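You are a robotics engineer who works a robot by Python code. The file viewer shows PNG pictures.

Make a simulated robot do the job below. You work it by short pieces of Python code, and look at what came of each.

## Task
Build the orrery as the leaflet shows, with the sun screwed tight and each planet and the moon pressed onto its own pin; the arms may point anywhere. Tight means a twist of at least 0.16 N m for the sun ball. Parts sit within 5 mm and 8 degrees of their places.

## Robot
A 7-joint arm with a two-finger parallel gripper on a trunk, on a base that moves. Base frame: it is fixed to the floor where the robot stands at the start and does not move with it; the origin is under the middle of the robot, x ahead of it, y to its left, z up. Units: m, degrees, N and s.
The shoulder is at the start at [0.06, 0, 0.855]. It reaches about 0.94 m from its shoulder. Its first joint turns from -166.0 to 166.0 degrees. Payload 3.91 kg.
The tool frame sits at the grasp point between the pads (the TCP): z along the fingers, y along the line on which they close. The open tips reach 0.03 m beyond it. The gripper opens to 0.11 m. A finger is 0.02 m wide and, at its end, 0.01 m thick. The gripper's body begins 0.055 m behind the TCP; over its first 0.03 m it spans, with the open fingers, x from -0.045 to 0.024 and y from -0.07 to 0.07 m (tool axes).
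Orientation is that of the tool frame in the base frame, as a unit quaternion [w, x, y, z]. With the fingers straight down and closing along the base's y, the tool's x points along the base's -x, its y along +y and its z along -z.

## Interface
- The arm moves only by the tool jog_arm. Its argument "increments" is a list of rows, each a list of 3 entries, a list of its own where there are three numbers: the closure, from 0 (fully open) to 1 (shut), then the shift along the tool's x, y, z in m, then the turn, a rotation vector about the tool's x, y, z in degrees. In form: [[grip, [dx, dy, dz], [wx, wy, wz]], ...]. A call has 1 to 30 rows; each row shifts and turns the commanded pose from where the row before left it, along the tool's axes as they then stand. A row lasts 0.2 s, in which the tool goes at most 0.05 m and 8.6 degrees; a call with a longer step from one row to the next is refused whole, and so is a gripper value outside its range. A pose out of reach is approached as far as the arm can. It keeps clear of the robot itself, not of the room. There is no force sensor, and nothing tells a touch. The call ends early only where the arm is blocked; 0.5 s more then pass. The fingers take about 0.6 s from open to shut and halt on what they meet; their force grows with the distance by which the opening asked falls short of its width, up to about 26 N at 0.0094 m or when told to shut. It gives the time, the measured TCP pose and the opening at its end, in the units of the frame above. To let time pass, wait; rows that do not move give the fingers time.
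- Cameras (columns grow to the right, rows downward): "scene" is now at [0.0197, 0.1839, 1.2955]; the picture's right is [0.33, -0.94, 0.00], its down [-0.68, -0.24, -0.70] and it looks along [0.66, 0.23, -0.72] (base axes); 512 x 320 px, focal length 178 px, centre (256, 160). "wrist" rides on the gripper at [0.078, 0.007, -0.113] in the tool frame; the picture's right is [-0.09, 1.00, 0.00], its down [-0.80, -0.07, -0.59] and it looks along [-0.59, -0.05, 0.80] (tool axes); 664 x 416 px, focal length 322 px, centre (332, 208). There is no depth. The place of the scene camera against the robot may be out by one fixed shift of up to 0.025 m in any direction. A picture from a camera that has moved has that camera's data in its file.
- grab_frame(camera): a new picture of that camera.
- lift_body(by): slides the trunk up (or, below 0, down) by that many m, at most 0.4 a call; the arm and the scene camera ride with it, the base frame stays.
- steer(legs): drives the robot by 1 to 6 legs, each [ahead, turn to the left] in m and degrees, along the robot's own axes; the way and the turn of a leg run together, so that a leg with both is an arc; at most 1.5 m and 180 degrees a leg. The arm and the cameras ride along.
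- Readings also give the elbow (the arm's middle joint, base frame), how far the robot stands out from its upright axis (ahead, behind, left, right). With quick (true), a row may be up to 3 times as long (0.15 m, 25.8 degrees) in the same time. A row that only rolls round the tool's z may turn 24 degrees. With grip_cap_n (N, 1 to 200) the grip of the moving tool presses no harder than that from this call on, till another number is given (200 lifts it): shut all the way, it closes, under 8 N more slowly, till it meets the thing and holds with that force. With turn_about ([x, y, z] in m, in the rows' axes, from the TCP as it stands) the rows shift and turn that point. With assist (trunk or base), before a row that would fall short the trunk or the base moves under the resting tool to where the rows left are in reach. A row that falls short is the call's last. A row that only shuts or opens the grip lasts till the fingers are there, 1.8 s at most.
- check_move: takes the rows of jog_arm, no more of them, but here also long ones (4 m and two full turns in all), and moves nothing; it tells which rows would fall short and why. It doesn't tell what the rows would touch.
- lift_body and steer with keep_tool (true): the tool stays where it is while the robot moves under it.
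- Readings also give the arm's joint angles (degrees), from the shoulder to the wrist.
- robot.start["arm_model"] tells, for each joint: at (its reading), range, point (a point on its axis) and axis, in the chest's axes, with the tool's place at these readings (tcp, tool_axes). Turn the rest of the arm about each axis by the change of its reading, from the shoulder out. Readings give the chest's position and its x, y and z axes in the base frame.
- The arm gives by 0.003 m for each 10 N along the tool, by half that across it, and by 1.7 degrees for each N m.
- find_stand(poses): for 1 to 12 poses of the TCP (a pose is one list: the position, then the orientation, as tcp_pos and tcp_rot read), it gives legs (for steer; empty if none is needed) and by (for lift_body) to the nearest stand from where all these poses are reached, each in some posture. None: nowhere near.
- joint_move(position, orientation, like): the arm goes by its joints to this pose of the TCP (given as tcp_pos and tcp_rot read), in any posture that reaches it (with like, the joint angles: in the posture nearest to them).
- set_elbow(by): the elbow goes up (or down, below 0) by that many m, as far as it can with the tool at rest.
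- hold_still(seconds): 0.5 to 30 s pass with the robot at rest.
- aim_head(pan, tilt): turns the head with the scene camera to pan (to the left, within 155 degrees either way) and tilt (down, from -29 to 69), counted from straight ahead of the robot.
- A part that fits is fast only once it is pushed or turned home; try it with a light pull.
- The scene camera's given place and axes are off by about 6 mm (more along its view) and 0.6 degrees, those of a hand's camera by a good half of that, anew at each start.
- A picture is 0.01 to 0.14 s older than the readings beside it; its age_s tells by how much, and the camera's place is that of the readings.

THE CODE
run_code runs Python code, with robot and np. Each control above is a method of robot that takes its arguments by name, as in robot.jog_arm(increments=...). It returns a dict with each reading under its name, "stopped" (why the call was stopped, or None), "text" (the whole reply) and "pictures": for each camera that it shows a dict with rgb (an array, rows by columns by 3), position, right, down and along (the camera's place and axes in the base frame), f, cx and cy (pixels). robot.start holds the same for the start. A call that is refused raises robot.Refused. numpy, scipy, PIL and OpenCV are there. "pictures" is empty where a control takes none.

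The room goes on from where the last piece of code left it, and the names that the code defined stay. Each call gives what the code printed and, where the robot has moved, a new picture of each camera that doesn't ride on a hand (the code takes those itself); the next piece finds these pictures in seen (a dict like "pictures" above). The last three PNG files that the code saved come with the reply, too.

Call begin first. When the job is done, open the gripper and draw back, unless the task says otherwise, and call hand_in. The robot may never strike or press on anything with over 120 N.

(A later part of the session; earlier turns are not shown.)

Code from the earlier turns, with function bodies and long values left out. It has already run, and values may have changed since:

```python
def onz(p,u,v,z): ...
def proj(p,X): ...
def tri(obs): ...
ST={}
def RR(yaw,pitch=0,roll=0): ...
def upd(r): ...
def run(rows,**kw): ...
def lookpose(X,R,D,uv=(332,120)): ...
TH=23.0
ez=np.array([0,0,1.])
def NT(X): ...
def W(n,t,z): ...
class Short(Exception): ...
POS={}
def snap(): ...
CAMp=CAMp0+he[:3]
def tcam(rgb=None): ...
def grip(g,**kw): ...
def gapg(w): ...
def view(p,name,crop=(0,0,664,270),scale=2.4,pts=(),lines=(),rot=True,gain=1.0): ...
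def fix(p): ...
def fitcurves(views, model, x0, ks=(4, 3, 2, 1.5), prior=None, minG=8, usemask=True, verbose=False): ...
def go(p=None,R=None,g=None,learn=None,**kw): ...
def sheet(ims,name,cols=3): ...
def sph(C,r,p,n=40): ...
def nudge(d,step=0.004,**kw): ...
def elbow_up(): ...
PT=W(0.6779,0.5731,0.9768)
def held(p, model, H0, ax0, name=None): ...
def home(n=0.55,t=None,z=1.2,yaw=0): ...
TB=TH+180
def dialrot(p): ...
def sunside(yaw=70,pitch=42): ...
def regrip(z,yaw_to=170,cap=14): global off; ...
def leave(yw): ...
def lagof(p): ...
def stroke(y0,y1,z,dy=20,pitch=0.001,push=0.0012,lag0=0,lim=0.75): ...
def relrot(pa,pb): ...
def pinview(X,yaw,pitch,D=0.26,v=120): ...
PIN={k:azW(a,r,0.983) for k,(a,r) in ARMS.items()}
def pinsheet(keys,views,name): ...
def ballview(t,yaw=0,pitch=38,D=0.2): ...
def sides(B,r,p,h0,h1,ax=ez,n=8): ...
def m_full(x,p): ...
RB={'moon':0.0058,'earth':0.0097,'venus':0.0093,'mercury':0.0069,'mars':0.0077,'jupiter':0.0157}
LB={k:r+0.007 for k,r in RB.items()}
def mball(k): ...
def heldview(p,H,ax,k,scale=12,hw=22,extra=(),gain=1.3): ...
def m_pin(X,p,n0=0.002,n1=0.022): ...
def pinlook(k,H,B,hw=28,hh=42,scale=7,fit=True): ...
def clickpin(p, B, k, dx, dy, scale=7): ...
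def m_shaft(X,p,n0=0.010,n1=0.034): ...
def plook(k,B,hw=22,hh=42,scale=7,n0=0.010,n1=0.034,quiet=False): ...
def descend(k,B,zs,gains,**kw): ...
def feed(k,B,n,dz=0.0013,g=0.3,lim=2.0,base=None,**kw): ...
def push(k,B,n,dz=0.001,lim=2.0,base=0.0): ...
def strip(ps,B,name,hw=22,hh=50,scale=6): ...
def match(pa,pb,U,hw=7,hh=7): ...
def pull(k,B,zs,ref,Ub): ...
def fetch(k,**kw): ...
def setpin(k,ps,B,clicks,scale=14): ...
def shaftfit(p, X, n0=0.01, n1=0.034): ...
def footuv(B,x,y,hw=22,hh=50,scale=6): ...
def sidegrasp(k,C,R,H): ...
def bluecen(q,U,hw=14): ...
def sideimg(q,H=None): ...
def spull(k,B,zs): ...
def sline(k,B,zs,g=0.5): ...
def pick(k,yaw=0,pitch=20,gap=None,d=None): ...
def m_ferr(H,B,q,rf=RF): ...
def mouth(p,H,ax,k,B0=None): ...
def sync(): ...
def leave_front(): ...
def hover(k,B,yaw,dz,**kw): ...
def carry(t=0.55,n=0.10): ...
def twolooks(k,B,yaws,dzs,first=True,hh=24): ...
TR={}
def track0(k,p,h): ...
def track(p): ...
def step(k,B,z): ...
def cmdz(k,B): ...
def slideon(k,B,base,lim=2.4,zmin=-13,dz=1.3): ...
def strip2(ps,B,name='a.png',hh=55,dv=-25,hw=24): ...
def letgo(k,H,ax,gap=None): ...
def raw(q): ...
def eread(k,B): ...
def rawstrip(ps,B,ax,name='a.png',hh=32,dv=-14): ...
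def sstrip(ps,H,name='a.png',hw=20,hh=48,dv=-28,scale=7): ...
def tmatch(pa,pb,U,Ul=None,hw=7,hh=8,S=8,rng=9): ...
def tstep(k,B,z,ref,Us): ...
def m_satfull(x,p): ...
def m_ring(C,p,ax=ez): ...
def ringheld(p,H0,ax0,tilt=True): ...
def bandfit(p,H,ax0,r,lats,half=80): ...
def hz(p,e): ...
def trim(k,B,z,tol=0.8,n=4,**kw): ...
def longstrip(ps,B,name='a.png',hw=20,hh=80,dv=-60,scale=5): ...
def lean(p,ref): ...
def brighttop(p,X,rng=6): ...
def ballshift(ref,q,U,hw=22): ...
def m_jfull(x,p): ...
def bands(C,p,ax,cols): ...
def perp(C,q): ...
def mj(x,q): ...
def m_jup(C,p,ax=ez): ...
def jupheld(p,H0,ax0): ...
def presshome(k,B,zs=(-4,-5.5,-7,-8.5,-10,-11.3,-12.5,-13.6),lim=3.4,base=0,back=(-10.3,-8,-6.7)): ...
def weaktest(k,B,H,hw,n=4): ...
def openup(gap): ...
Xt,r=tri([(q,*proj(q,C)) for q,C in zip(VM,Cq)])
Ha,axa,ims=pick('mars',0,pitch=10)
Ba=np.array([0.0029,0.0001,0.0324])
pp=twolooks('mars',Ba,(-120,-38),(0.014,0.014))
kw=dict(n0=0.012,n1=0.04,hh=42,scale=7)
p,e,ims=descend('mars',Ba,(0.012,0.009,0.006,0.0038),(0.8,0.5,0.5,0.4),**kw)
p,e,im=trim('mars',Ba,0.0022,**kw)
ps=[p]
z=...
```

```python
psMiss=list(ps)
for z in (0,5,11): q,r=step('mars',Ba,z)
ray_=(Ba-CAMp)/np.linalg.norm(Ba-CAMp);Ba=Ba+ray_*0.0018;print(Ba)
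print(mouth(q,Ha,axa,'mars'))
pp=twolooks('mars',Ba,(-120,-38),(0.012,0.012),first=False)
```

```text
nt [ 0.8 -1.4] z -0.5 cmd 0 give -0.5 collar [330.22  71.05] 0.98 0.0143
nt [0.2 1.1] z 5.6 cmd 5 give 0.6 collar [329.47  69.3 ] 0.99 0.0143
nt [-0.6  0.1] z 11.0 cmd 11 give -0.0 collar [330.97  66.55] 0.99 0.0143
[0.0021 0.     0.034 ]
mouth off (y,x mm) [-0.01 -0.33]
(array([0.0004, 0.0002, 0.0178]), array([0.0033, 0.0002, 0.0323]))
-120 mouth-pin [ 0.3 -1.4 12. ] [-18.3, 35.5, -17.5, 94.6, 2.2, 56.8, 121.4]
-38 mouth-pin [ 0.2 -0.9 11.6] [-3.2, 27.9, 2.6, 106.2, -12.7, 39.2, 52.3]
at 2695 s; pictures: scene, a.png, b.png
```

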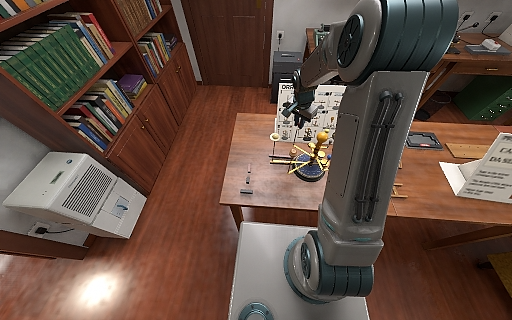

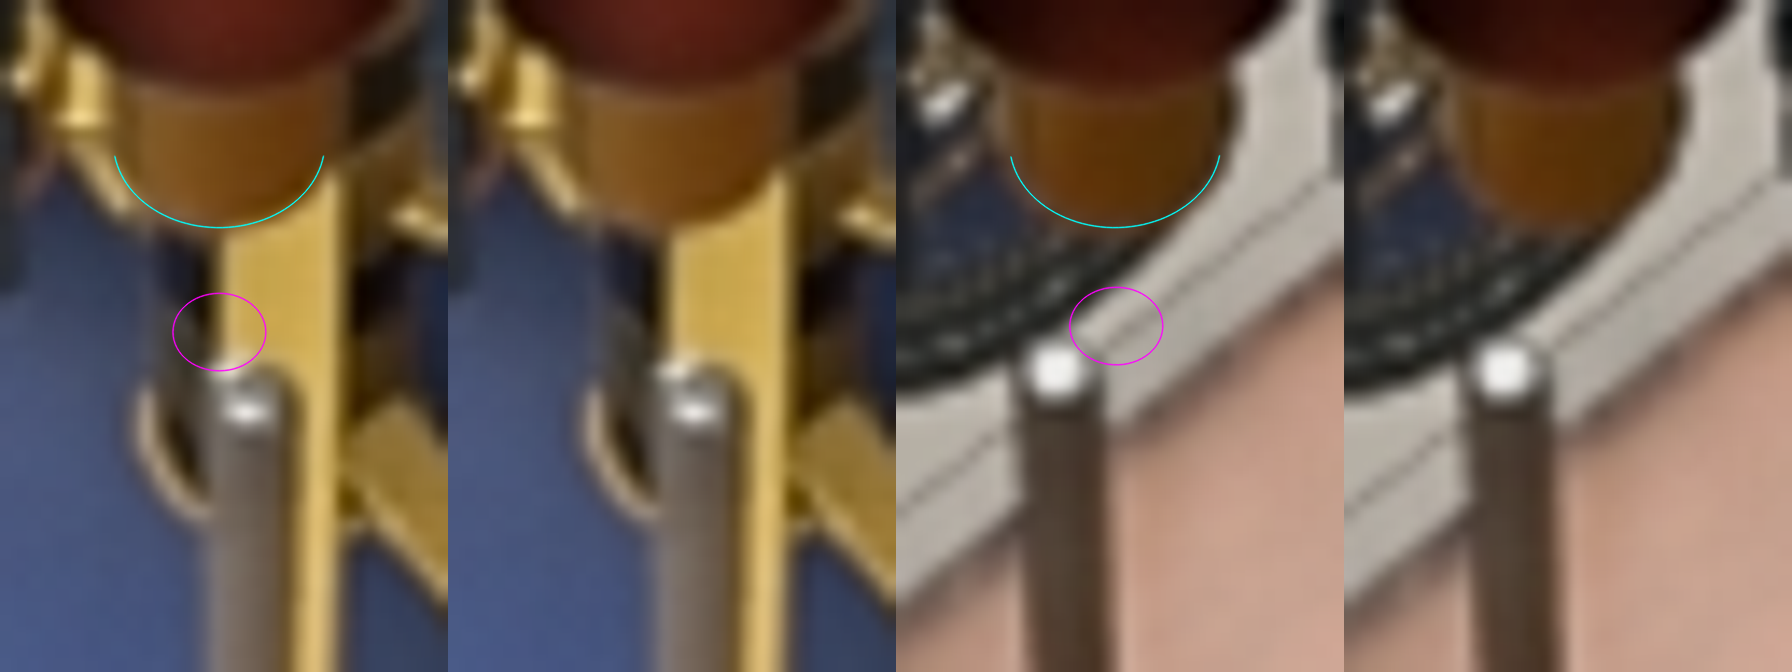

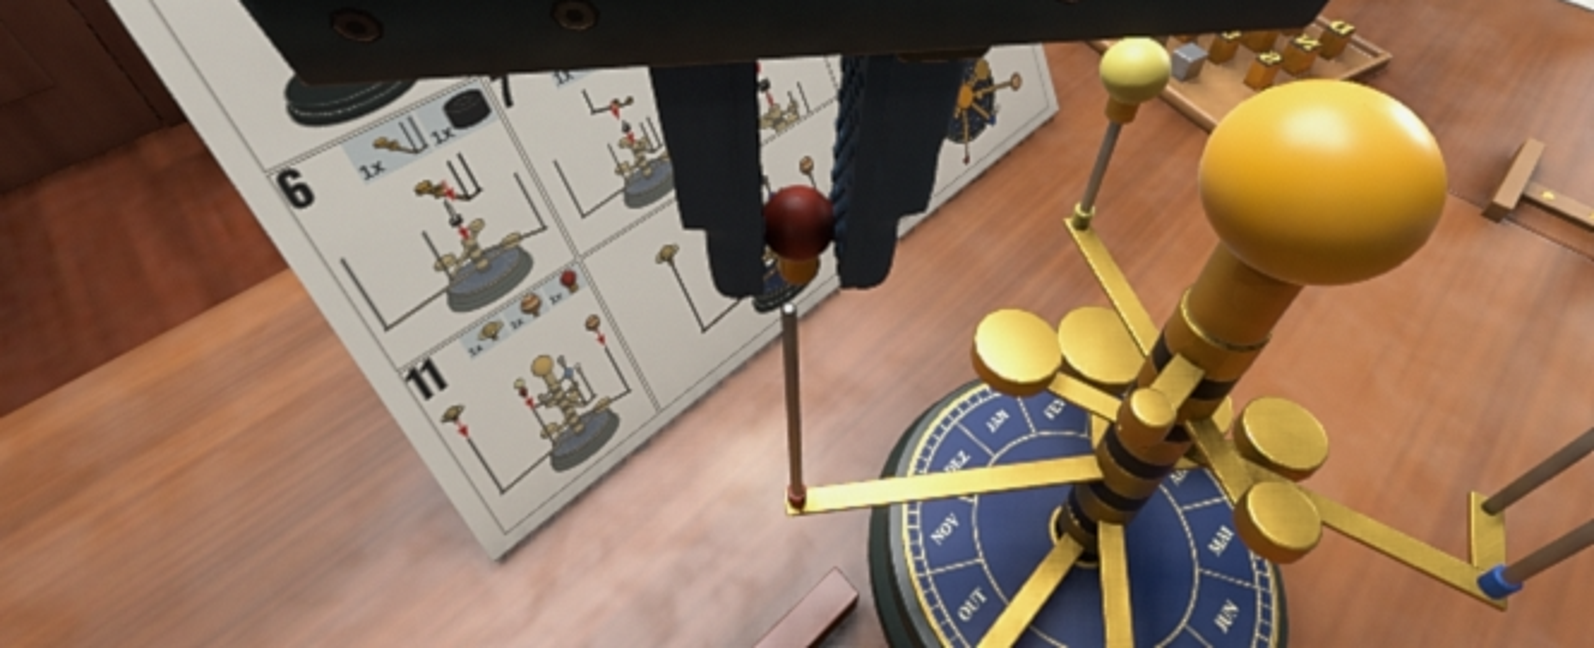

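```python
obs=[clickpin(p,Ba,'mars',dx,dy,14) for p,(dx,dy) in zip(pp,[(29.5,76),(-60.5,45)])]
X,r=tri(obs);print(NT(X),r,NT(PIN['mars']))
zt=(X[2]+0.9838)/2;PIN['mars']=np.r_[np.mean([onz(*o,zt) for o in obs]+[X,X],0)[:2],zt];print(NT(PIN['mars']))
kw=dict(n0=0.005,n1=0.022,hh=36,scale=8)
p,e,ims=descend('mars',Ba,(0.0105,0.008,0.0055,0.0038),(0.8,0.5,0.5,0.4),**kw)
p,e,im=trim('mars',Ba,0.0022,**kw);sheet(ims+[im],'b.png',5)
```

```text
[0.7469 0.6634 0.9841] [array([-0.1, -0.1]), array([-0.1,  0.1])] [0.746  0.6618 0.9853]
[0.7469 0.6633 0.9839]
tool xy [-3.2 -2.3] z 13.0 cmd z 13.3 give -0.4 shaft off 0.1 gap 0.0143
tool xy [-1.3  0.5] z 10.2 cmd z 10.9 give -0.7 shaft off 1.1 gap 0.0143
tool xy [-1.3  0.6] z 7.7 cmd z 8.7 give -1.0 shaft off 0.5 gap 0.0143
tool xy [-1.6 -0.7] z 6.8 cmd z 6.5 give 0.3 shaft off 1.0 gap 0.0143
tool xy [-0.3  0.2] z 4.0 cmd z 3.5 give 0.5 shaft off 0.1 gap 0.0143
tool xy [-0.3  0.2] z 4.0 cmd z 3.5 give 0.5 shaft off 0.1 gap 0.0143
tool xy [-0.1 -0.3] z 2.9 cmd z 2.2 give 0.7 shaft off 0.5 gap 0.0143
left [ 0.4 -0.3]
at 2699 s; pictures: scene, b.png
```

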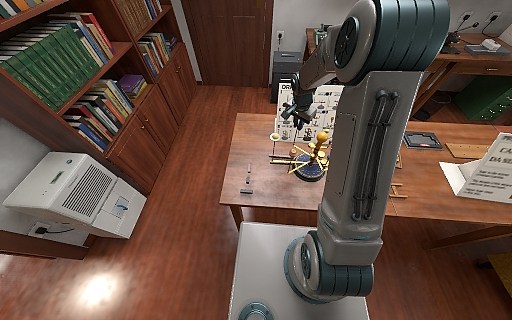

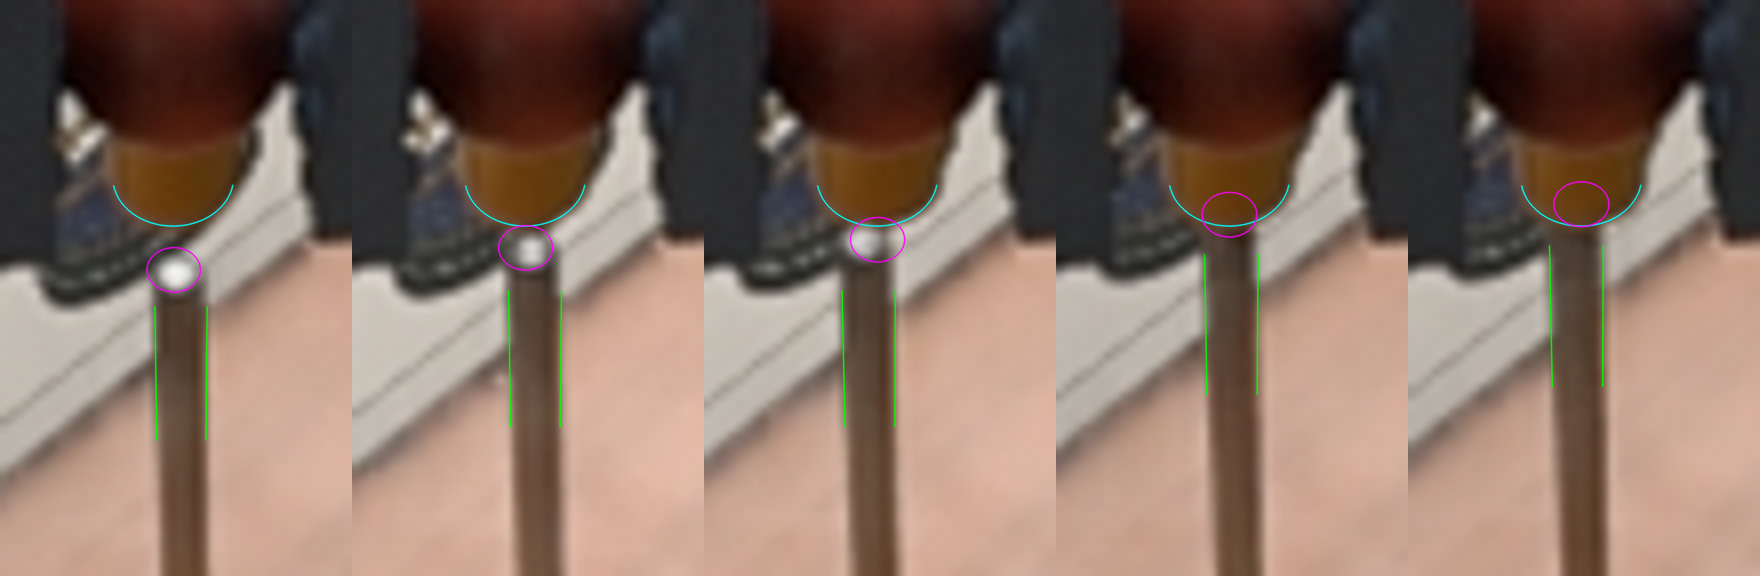

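```python
nudge(ST['cR'][:,1]*0.0005-ez*0.001,step=0.001);p,e,im=plook('mars',Ba,**kw);print(hz(p,e))
pA2=p;TR['last']=(p,np.array([329.,71.]));print(track(p))
def pinside(q,k,B):
    Bw=q['P']+q['R']@B;X=shaftfit(q,Bw,0.004,0.014);return (X-Bw)@q['R'][:,1]*1000
z=cmdz('mars',Ba);ps=[p]
while z>-3.5:
    z-=1.3;q,r=step('mars',Ba,z);ps.append(q);s=pinside(q,'mars',Ba);print('   pin aside',round(s,1))
    if r-z>2.8 or abs(s)>1.6: print('stop');break
longstrip(ps,Ba,dv=-45,hh=75)
```

```text
tool xy [-1.  -0.6] z 1.8 cmd z 1.2 give 0.6 shaft off 1.0 gap 0.0143
[-0.6808 -0.5855]
(array([328.875,  72.875]), np.float32(0.9945568))
nt [ 0.7 -0.1] z 0.6 cmd -0.1 give 0.7 collar [328.5   73.25] 0.98 0.0143
   pin aside 0.1
nt [ 0.2 -1. ] z 0.2 cmd -1.4 give 1.6 collar [328.75  74.25] 0.99 0.0143
   pin aside 0.7
nt [ 1.  -0.5] z -2.2 cmd -2.7 give 0.5 collar [327.    74.62] 0.99 0.0143
   pin aside 0.6
nt [ 0.8 -0.8] z -5.3 cmd -4.0 give -1.3 collar [328.88  77.38] 0.99 0.0143
   pin aside 0.1
at 2703 s; pictures: scene, a.png
```

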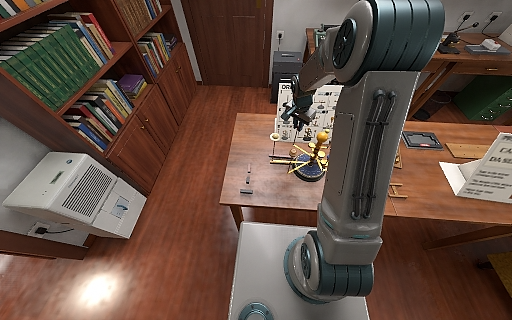

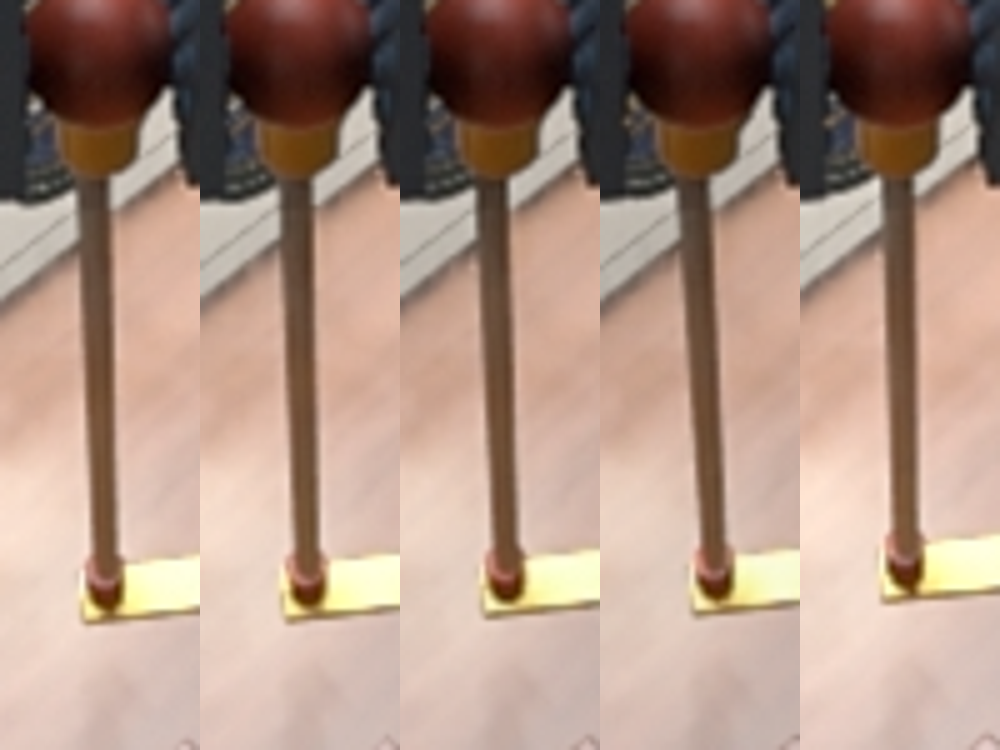

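```python
ps=presshome('mars',Ba,zs=(-5.5,-7,-8.5,-10,-11.3,-12.5,-13.5),lim=3.4,back=(-10,-7.8,-6.3));longstrip(ps,Ba,'b.png',dv=-45,hh=75)
ps=weaktest('mars',Ba,Ha,11);longstrip(ps,Ba,dv=-45,hh=75)
```

```text
nt [-0.4 -0.2] z -6.5 cmd -5.5 give -1.0 collar [328.88  79.12] 0.99 0.0143
nt [ 0.2 -1. ] z -7.4 cmd -7 give -0.4 collar [328.88  78.75] 0.99 0.0143
nt [ 0.4 -0.6] z -7.7 cmd -8.5 give 0.8 collar [328.12  78.75] 0.99 0.0143
nt [0.8 0.1] z -7.4 cmd -10 give 2.6 collar [327.25  78.75] 0.98 0.0143
nt [1.3 0.7] z -8.2 cmd -11.3 give 3.1 collar [326.    78.62] 0.99 0.0143
nt [1.9 1.4] z -9.9 cmd -12.5 give 2.6 collar [324.38  78.62] 0.97 0.0143
nt [1.7 2.3] z -9.8 cmd -13.5 give 3.7 collar [324.  79.] 0.99 0.0143
nt [1.1 0.2] z -8.3 cmd -10 give 1.7 collar [326.12  78.62] 0.99 0.0143
nt [1.  0.5] z -8.1 cmd -7.8 give -0.3 collar [326.62  78.75] 0.99 0.0143
nt [ 0.3 -0.3] z -6.3 cmd -6.3 give -0.0 collar [328.    78.88] 0.99 0.0143
weak grip 0.0153
nt [ 0.3 -0.5] z -5.6 cmd -4.9 give -0.7 collar [329.    78.75] 0.99 0.0153
    ball shift px [0. 0.]
nt [ 0.1 -0.2] z -3.5 cmd -3.5 give 0.0 collar [329.    77.75] 1.0 0.0156
    ball shift px [-0.17 -3.  ]
nt [-0.3 -1.2] z -2.0 cmd -2.1 give 0.1 collar [329.75  76.88] 0.99 0.0155
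    ball shift px [ 0.  -4.5]
at 2714 s; pictures: scene, b.png, a.png
```

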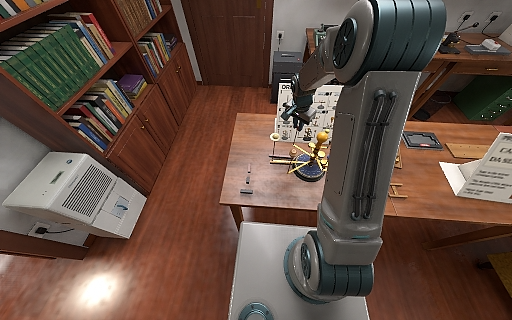

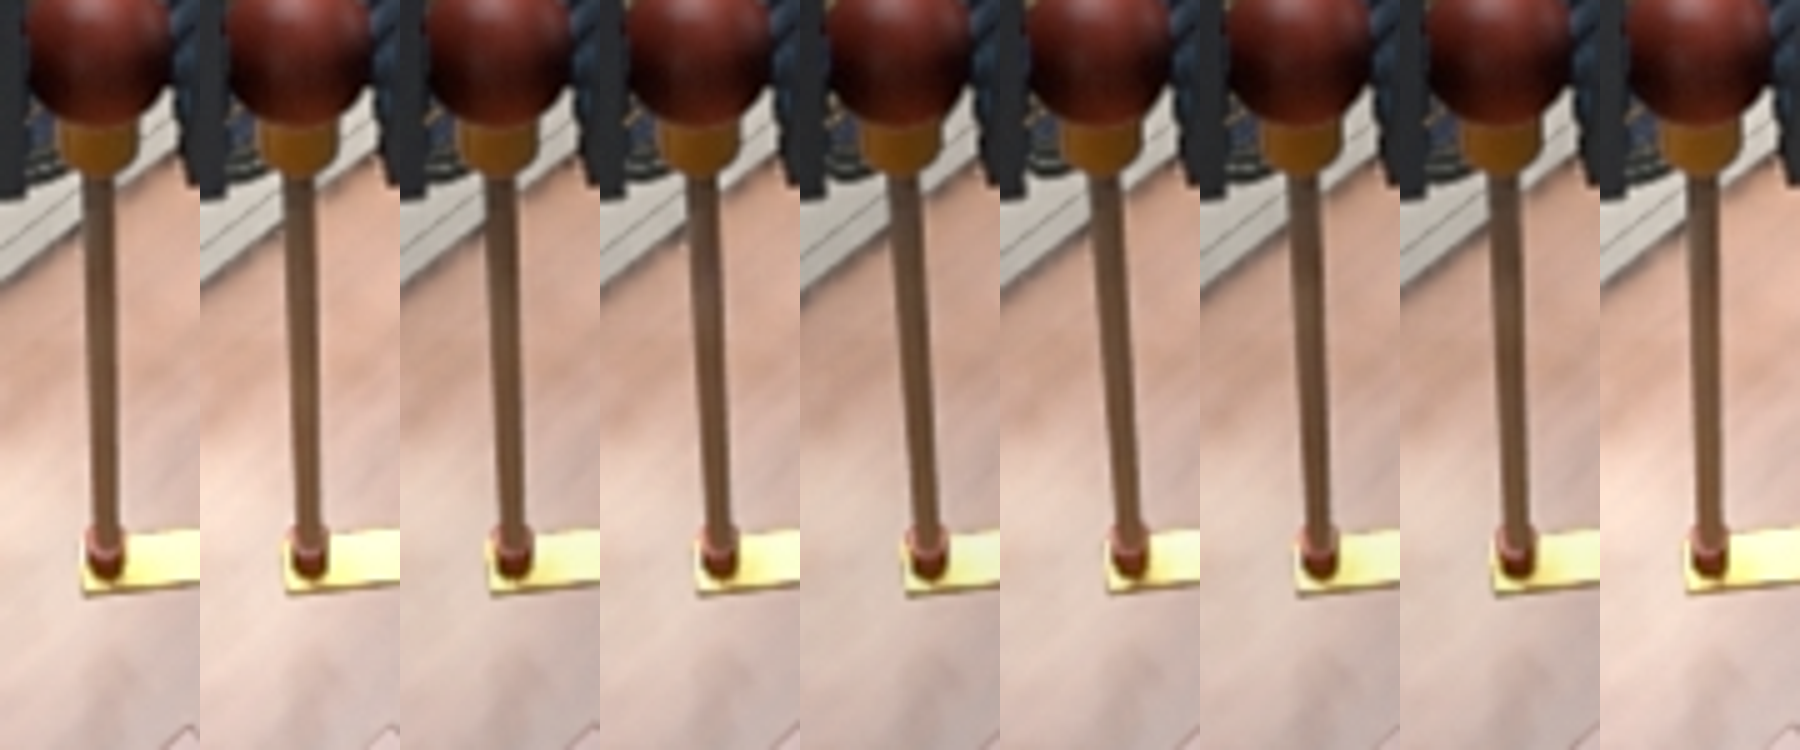

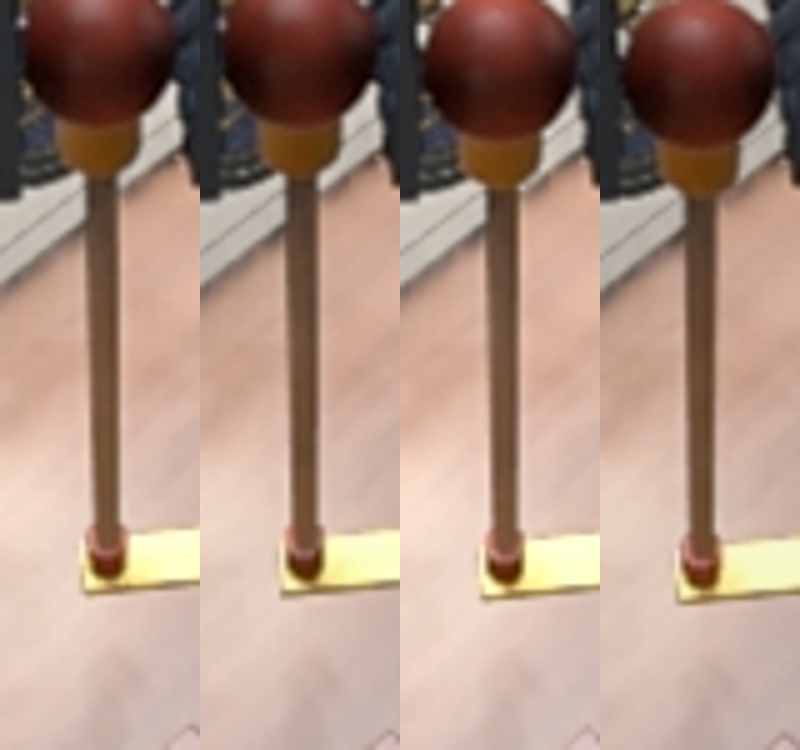

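```python
openup(0.032)
def retest(k,C,yaw,pitch,hz,via=()):
    R=RR(TH+yaw,pitch);H=np.array([0,0,hz]);gap=2*RB[k]+0.012
    sync();go(np.r_[ST['cp'][:2],1.13],step=0.02)
    for y in via: go(np.r_[(ST['cp'][:2]+C[:2])/2,1.14],RR(TH+y,0),step=0.03)
    T=C-R@H;S=T-R[:,2]*0.05
    go(np.r_[S[:2],1.13],RR(TH+yaw,0),g=gapg(gap),step=0.03);elbow_up();go(np.r_[S[:2],1.10],R,step=0.015);go(S,R,step=0.012)
    p=fix(snap());a=R[:,1];b=np.cross(a,ez)
    x=fitcurves([p],lambda x,q:[(sph(C+a*x[0]+b*x[1],RB[k],q),0)],[0,0],ks=(7,4,2,1.2),minG=5);print('seen off',(x*1000).round(1));assert np.abs(x).max()<0.005
    C=C+a*x[0]+b*x[1]*0.7
    p,C=sidegrasp(k,C,R,H);Ht=p['R'].T@(C-p['P'])
    for it in range(2):
        Hs_=held(p,mball(k),Ht,ez)[0]
        if abs(Hs_[1])<0.0005: break
        nudge(R[:,1]*Hs_[1]*0.8,step=0.001);p=fix(snap())
    print('centred to',round(Hs_[1]*1000,1),ST['q']);U=proj(tcam(),Hs_);hw=max(8,int(RB[k]*1400))
    grip(1.0,grip_cap_n=1.0);upd(robot.hold_still(seconds=0.6));q0=fix(snap());print('weak grip',ST['gap'],ballshift(p,q0,U,hw));ps=[p,q0]
    z0=q0['P'][2]
    for i in range(4):
        nudge(ez*0.0013,step=0.001);q=fix(snap());ps.append(q);s=ballshift(q0,q,U,hw);print('rise',round((q['P'][2]-z0)*1000,1),'ball shift px',s,ST['gap'])
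        if s[1]<-2.5: break
    sstrip(ps,Hs_,hw=22,hh=55,dv=-30,scale=6)
    return s[1]<-1.5,R
def away(k,R):
    g=gapg(2*RB[k]+0.012);run([[g,[0,0,0],[0,0,0]]]*3,grip_cap_n=200);ST['g']=g
    nudge(-R[:,2]*0.015,step=0.004);nudge(-R[:,2]*0.035,step=0.01)
ok,R=retest('moon',PIN['moon']+ez*(LB['moon']-0.0062),105,0,0.017,via=(30,));print(ok)
if ok: away('moon',R)
```

```text
seen off [0.6 1.4]
ball in tool [-1.  -0.2 17.8]
centred to -0.2 [32.9, 19.5, 17.7, 126.1, -9.7, 35.6, -114.2]
weak grip 0.0114 [-0.33 -1.83]
rise 0.5 ball shift px [0.17 0.  ] 0.0114
rise 2.0 ball shift px [-0.17 -0.5 ] 0.0115
rise 3.9 ball shift px [ 0.17 -1.33] 0.0113
rise 5.4 ball shift px [-0.17 -3.5 ] 0.0113
True
at 2737 s; pictures: scene, d.png, a.png
```

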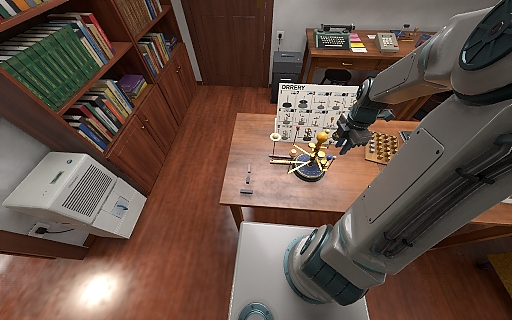

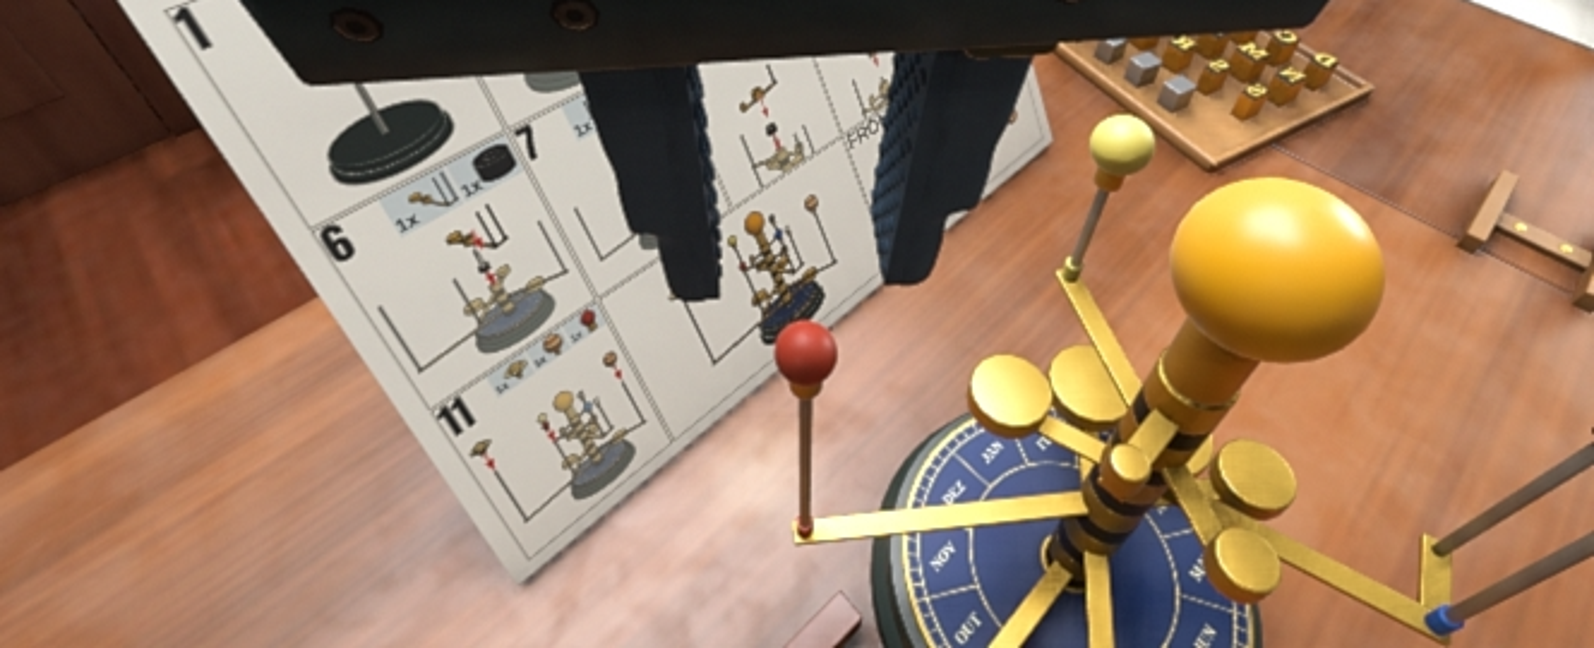

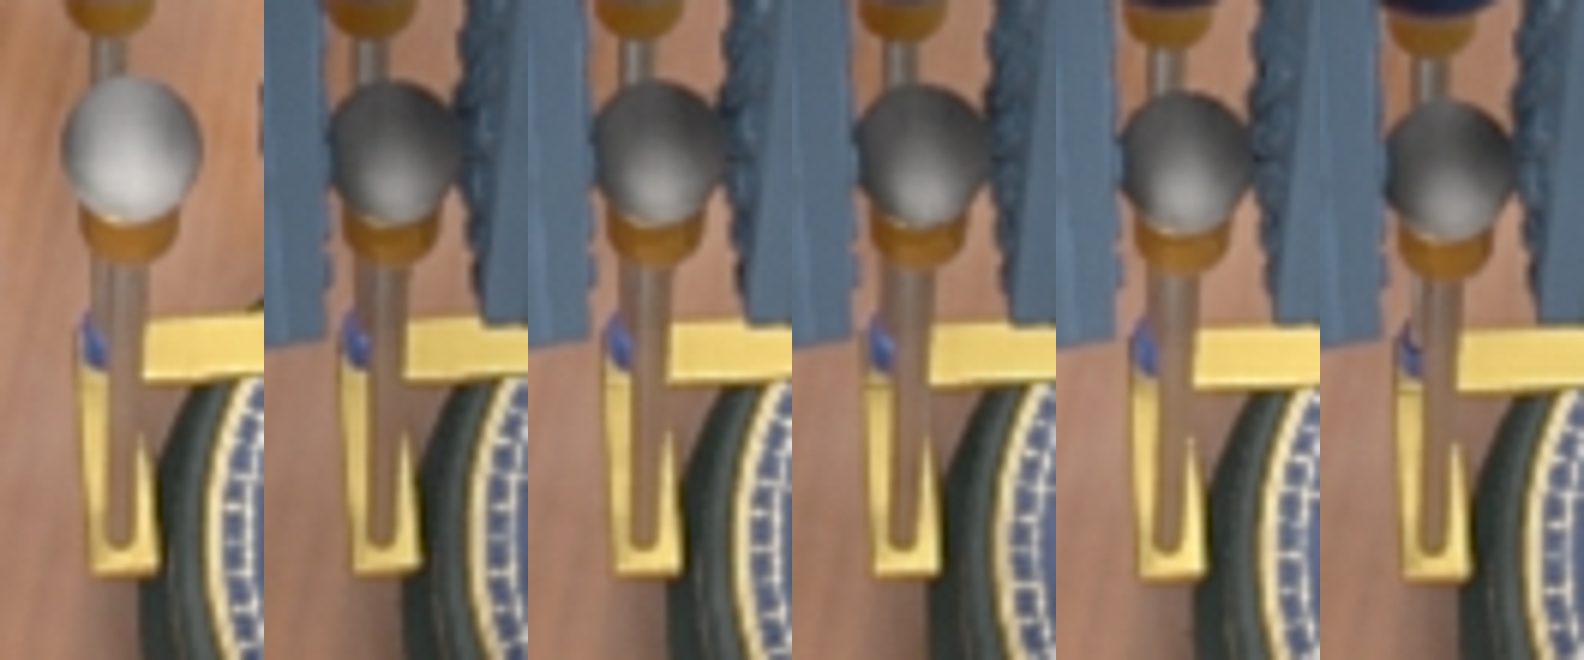

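```python
ok,R=retest('venus',PIN['venus']+ez*(LB['venus']-0.0065),60,20,0.017);print(ok)
if ok: away('venus',R)
```

```text
seen off [ 0.4 -1.9]
ball in tool [-0.7 -0.  18. ]
centred to -0.0 [35.2, 33.3, 20.2, 105.6, 13.7, 39.8, -89.3]
weak grip 0.0178 [1.67 2.83]
rise 0.6 ball shift px [0. 0.] 0.0178
rise 0.8 ball shift px [ 0.   -0.17] 0.0178
rise 4.1 ball shift px [-0.17 -5.5 ] 0.0178
True
at 2754 s; pictures: scene, a.png
```

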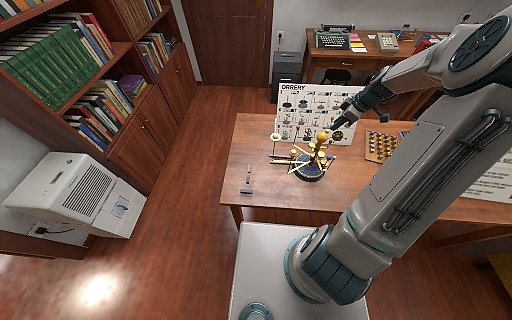

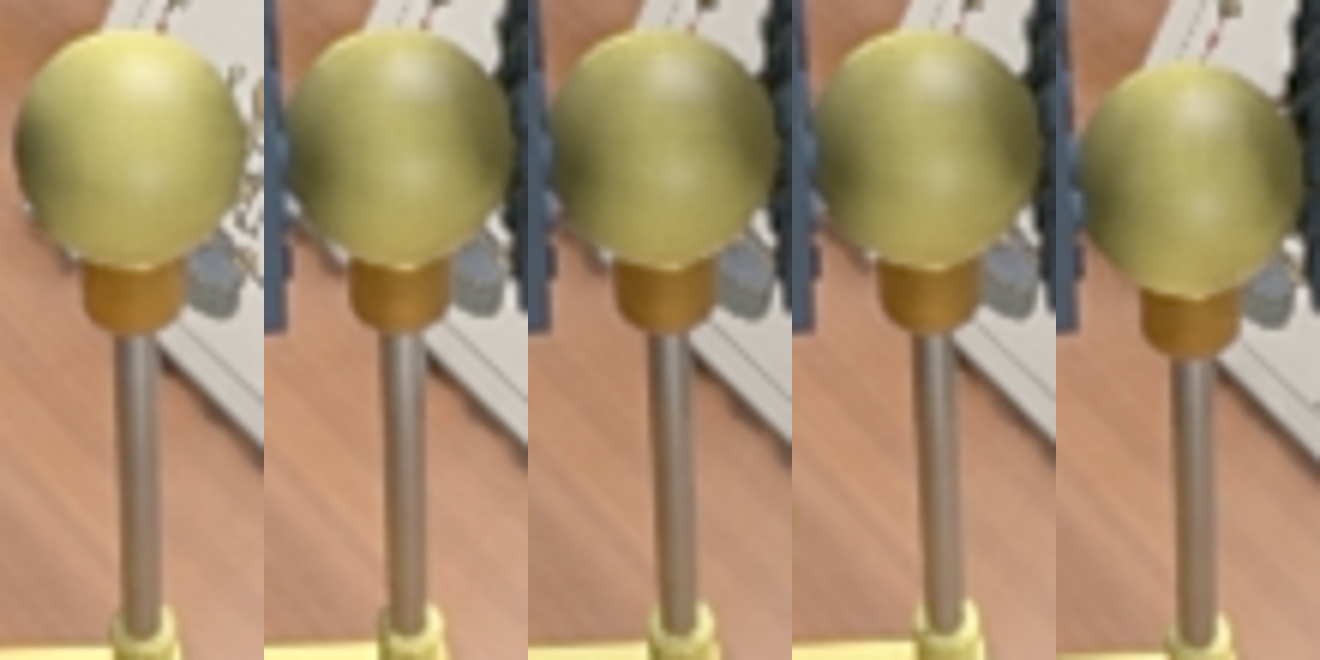

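```python
r = robot.hold_still(seconds=0.5)
print(r['text'])
```

```text
time_s: 2754.4
tcp_pos: [0.4588, 0.759, 1.0601]
tcp_rot: [0.129, -0.653, 0.738, 0.114]
finger_gap: 0.0308
joint angles: [37.6, 28.0, 20.5, 104.3, 13.9, 46.6, -89.6]
elbow: [0.1628, 0.6426, 1.4527]
trunk travel left (down, up): [-0.577, 0.033]
robot x, y, heading: [-0.0983, 0.6613, 22.7]
stands out: [0.603, 0.251, 0.258, 0.258]
chest position: [-0.098, 0.6595, 1.1321]
chest axes: [[0.9247, 0.3806, 0.0], [-0.3806, 0.9247, 0.0], [0.0, 0.0, 1.0]]
head pan, tilt: [5.0, 55.1]
at 2754 s; pictures: scene
```

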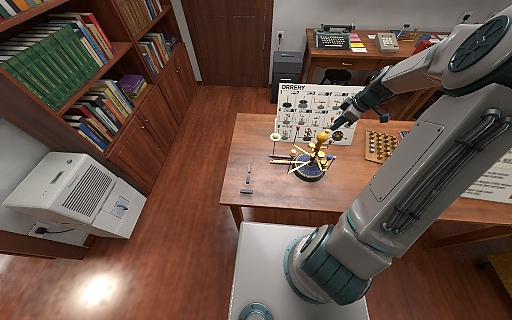

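```python
sync()
go(np.r_[ST['cp'][:2],1.13],step=0.015)
go(g=0.0)
print(NT(ST['p']).round(3), ST['q'])
X=np.r_[PT[:2],0.97]+ (W(0,0.04,0)-W(0,0,0))
p=pinview(X,10,30,D=0.36,v=170)
view(p,'a.png')
```

```text
[0.722 0.518 1.129] [37.7, 22.8, 20.8, 99.4, 14.0, 56.1, -86.9]
Traceback (most recent call last):
  File "code213", line 6, in <module>
    p=pinview(X,10,30,D=0.36,v=170)
  File "code123", line 7, in pinview
    go(np.r_[P[:2],1.12],R,g=0.0,step=0.03);go(P,R,step=0.015);p=fix(snap());print(yaw,NT(P).round(3),ST['q']);VV.append(p);return p
    ~~^^^^^^^^^^^^^^^^^^^^^^^^^^^^^^^^^^^^^
  File "code33", line 6, in go
    r=_go(p,R,g,**kw)
  File "code15", line 11, in go
    if 'every row is in reach' not in t: raise Short(t)
                                         ^^^^^^^^^^^^^^
Short: would fall short: row 7, 8 (row 7: joint 4 at its end (1 is at the shoulder); short by 0.006 m and 1.0 degrees; the last pose is in reach with the trunk moved by -0.05 m; with assist the robot looks for a place from which the rows are in reach)
at 2757 s; pictures: scene
```

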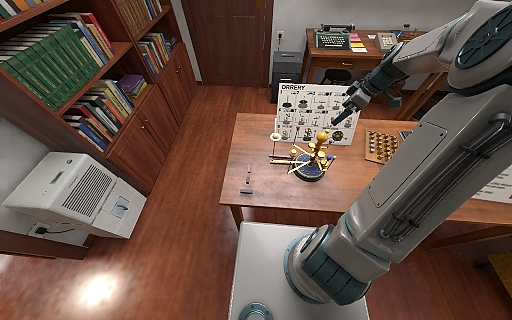

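```python
sync()
print(NT(ST['p']).round(3), ST['q'])
R=RR(TH+10,15);P=lookpose(X,R,0.33,uv=(332,170));print(NT(P))
try:
    go(np.r_[P[:2],1.13],R,g=0.0,step=0.03);go(np.r_[P[:2],max(P[2],1.09)],R,step=0.015)
    p=fix(snap());view(p,'a.png');print(NT(ST['p']).round(3), ST['q'])
except Short as e: print(e)
```

```text
[0.72 0.52 1.12] [37.7, 23.3, 20.8, 100.3, 14.0, 54.9, -87.2]
[0.5538 0.6001 1.1142]
[0.554 0.601 1.114] [32.1, -7.9, 20.0, 138.5, 14.7, 35.6, -33.7]
at 2760 s; pictures: scene, a.png
```

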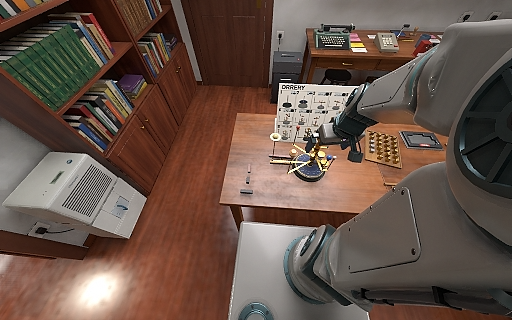

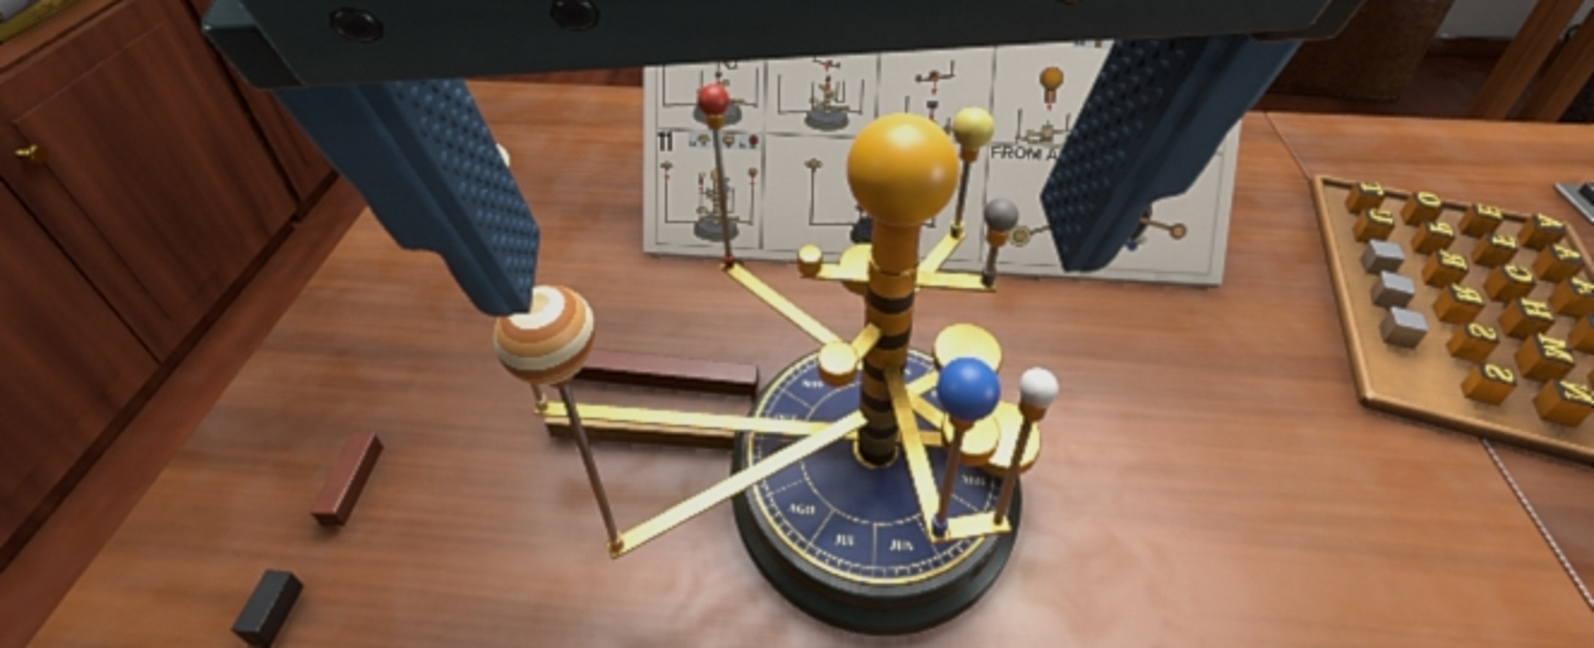

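```python
R=RR(TH+0,18);P=W(0.545,0.69,1.13)
try:
    go(P,R,g=0.0,step=0.025)
    p=fix(snap());view(p,'a.png');print(NT(ST['p']).round(3), ST['q'])
except Short as e: print(e)
```

```text
[0.547 0.691 1.13 ] [32.0, -15.1, 37.0, 139.7, 13.1, 34.8, -4.7]
at 2761 s; pictures: scene, a.png
```

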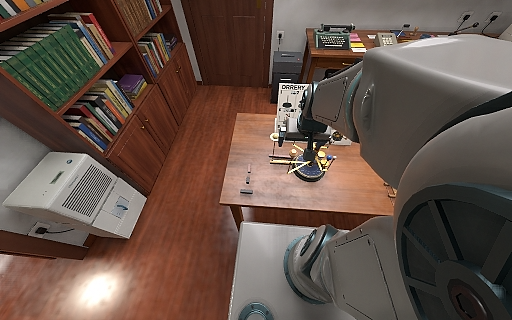

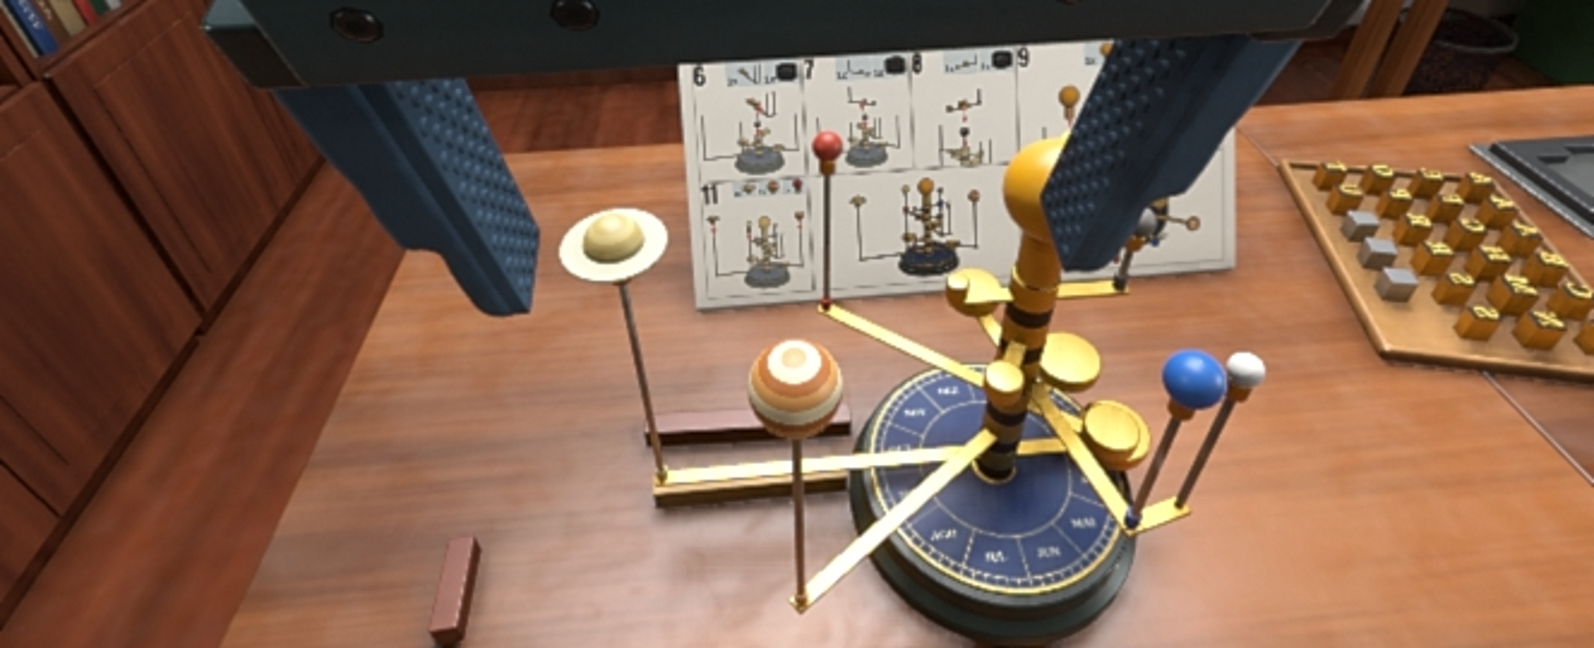

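```python
try:
    leave_front()
except Exception as e:
    print(type(e), e)
r=robot.hold_still(seconds=3)
print(r['text'])
from PIL import Image
im=robot.grab_frame(camera='scene')['pictures']['scene']['rgb']
Image.fromarray(im[70:220,220:400]).resize((1080,900),Image.LANCZOS).save('a.png')
im=robot.grab_frame(camera='wrist')['pictures']['wrist']['rgb']
Image.fromarray(im).resize((1328,832),Image.LANCZOS).save('b.png')
```

```text
[0.7, -29.8, 1.0, 135.0, 0.7, 74.7, -0.8] [0.4205 0.6464 1.2188]
time_s: 2770.0
tcp_pos: [0.1783, 0.7751, 1.2192]
tcp_rot: [-0.004, -0.192, 0.981, 0.0]
finger_gap: 0.1097
joint angles: [1.2, -21.5, 1.0, 129.8, 0.5, 72.0, -0.1]
elbow: [-0.1373, 0.646, 1.4999]
trunk travel left (down, up): [-0.577, 0.033]
robot x, y, heading: [-0.0983, 0.6612, 22.7]
stands out: [0.345, 0.251, 0.258, 0.258]
chest position: [-0.098, 0.6601, 1.1319]
chest axes: [[0.9247, 0.3806, 0.0], [-0.3806, 0.9247, -0.0001], [0.0, 0.0001, 1.0]]
head pan, tilt: [5.0, 55.1]
at 2770 s; pictures: scene, a.png, b.png
```

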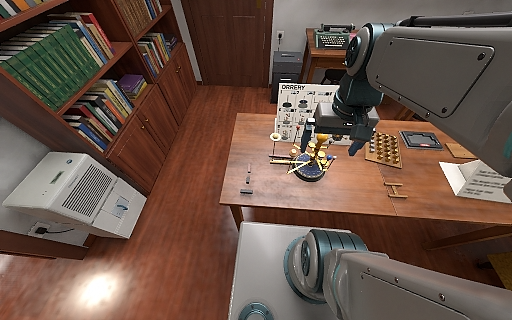

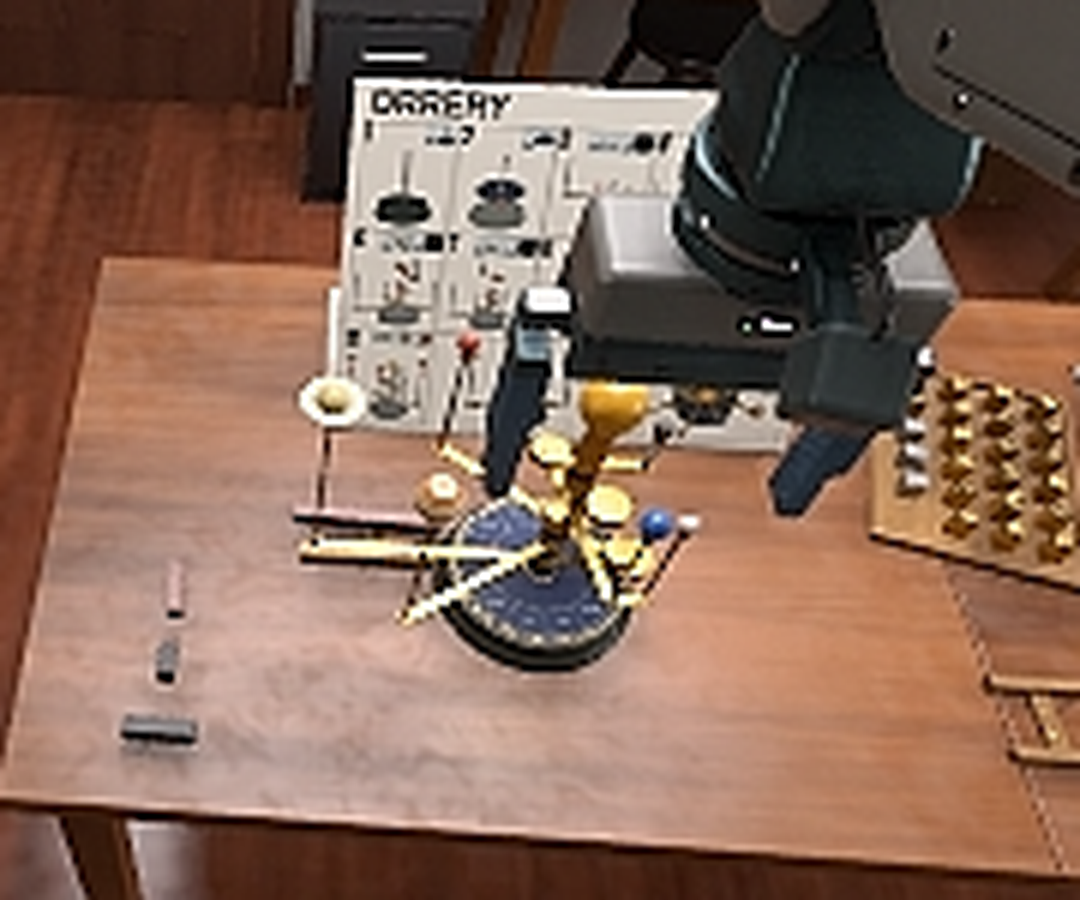

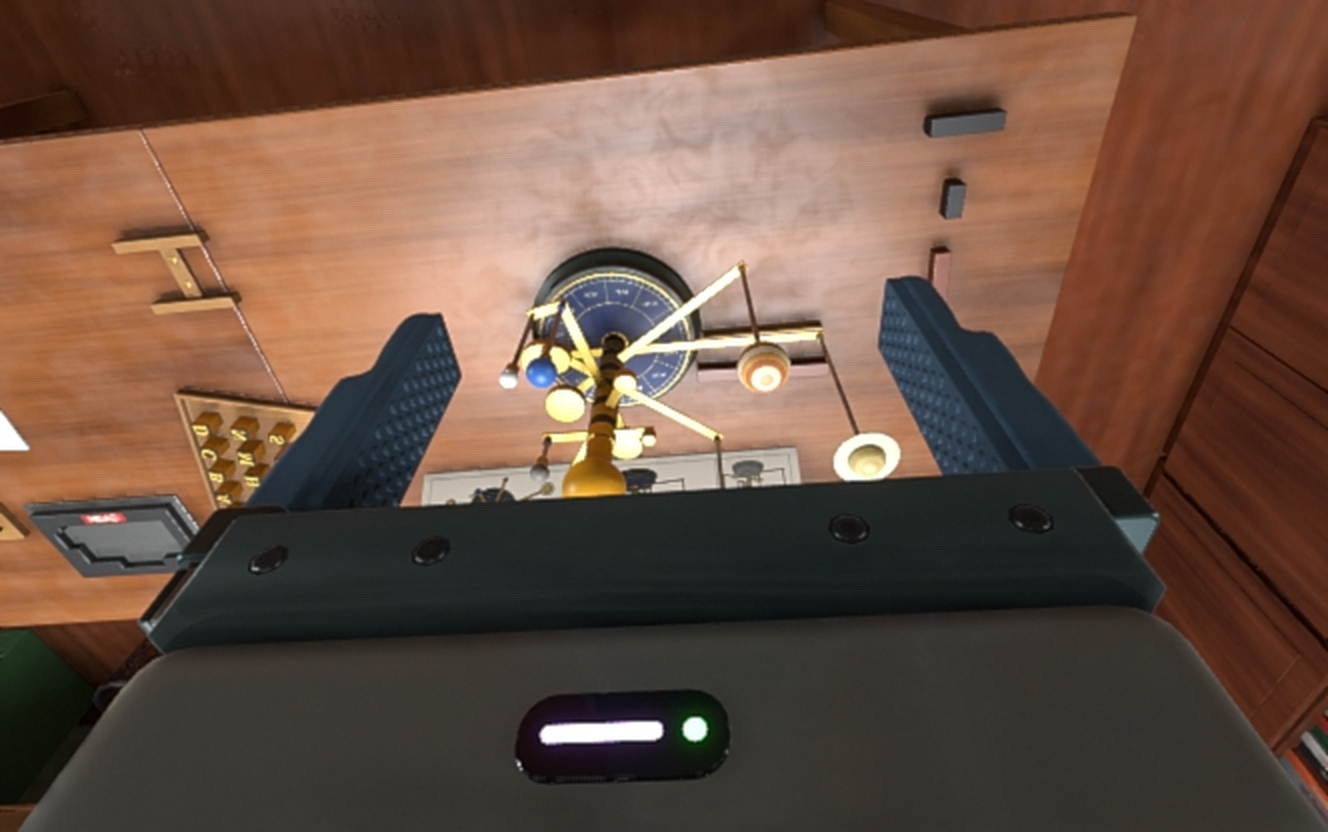

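Request:
hand_in()

```text
Handed in.
```

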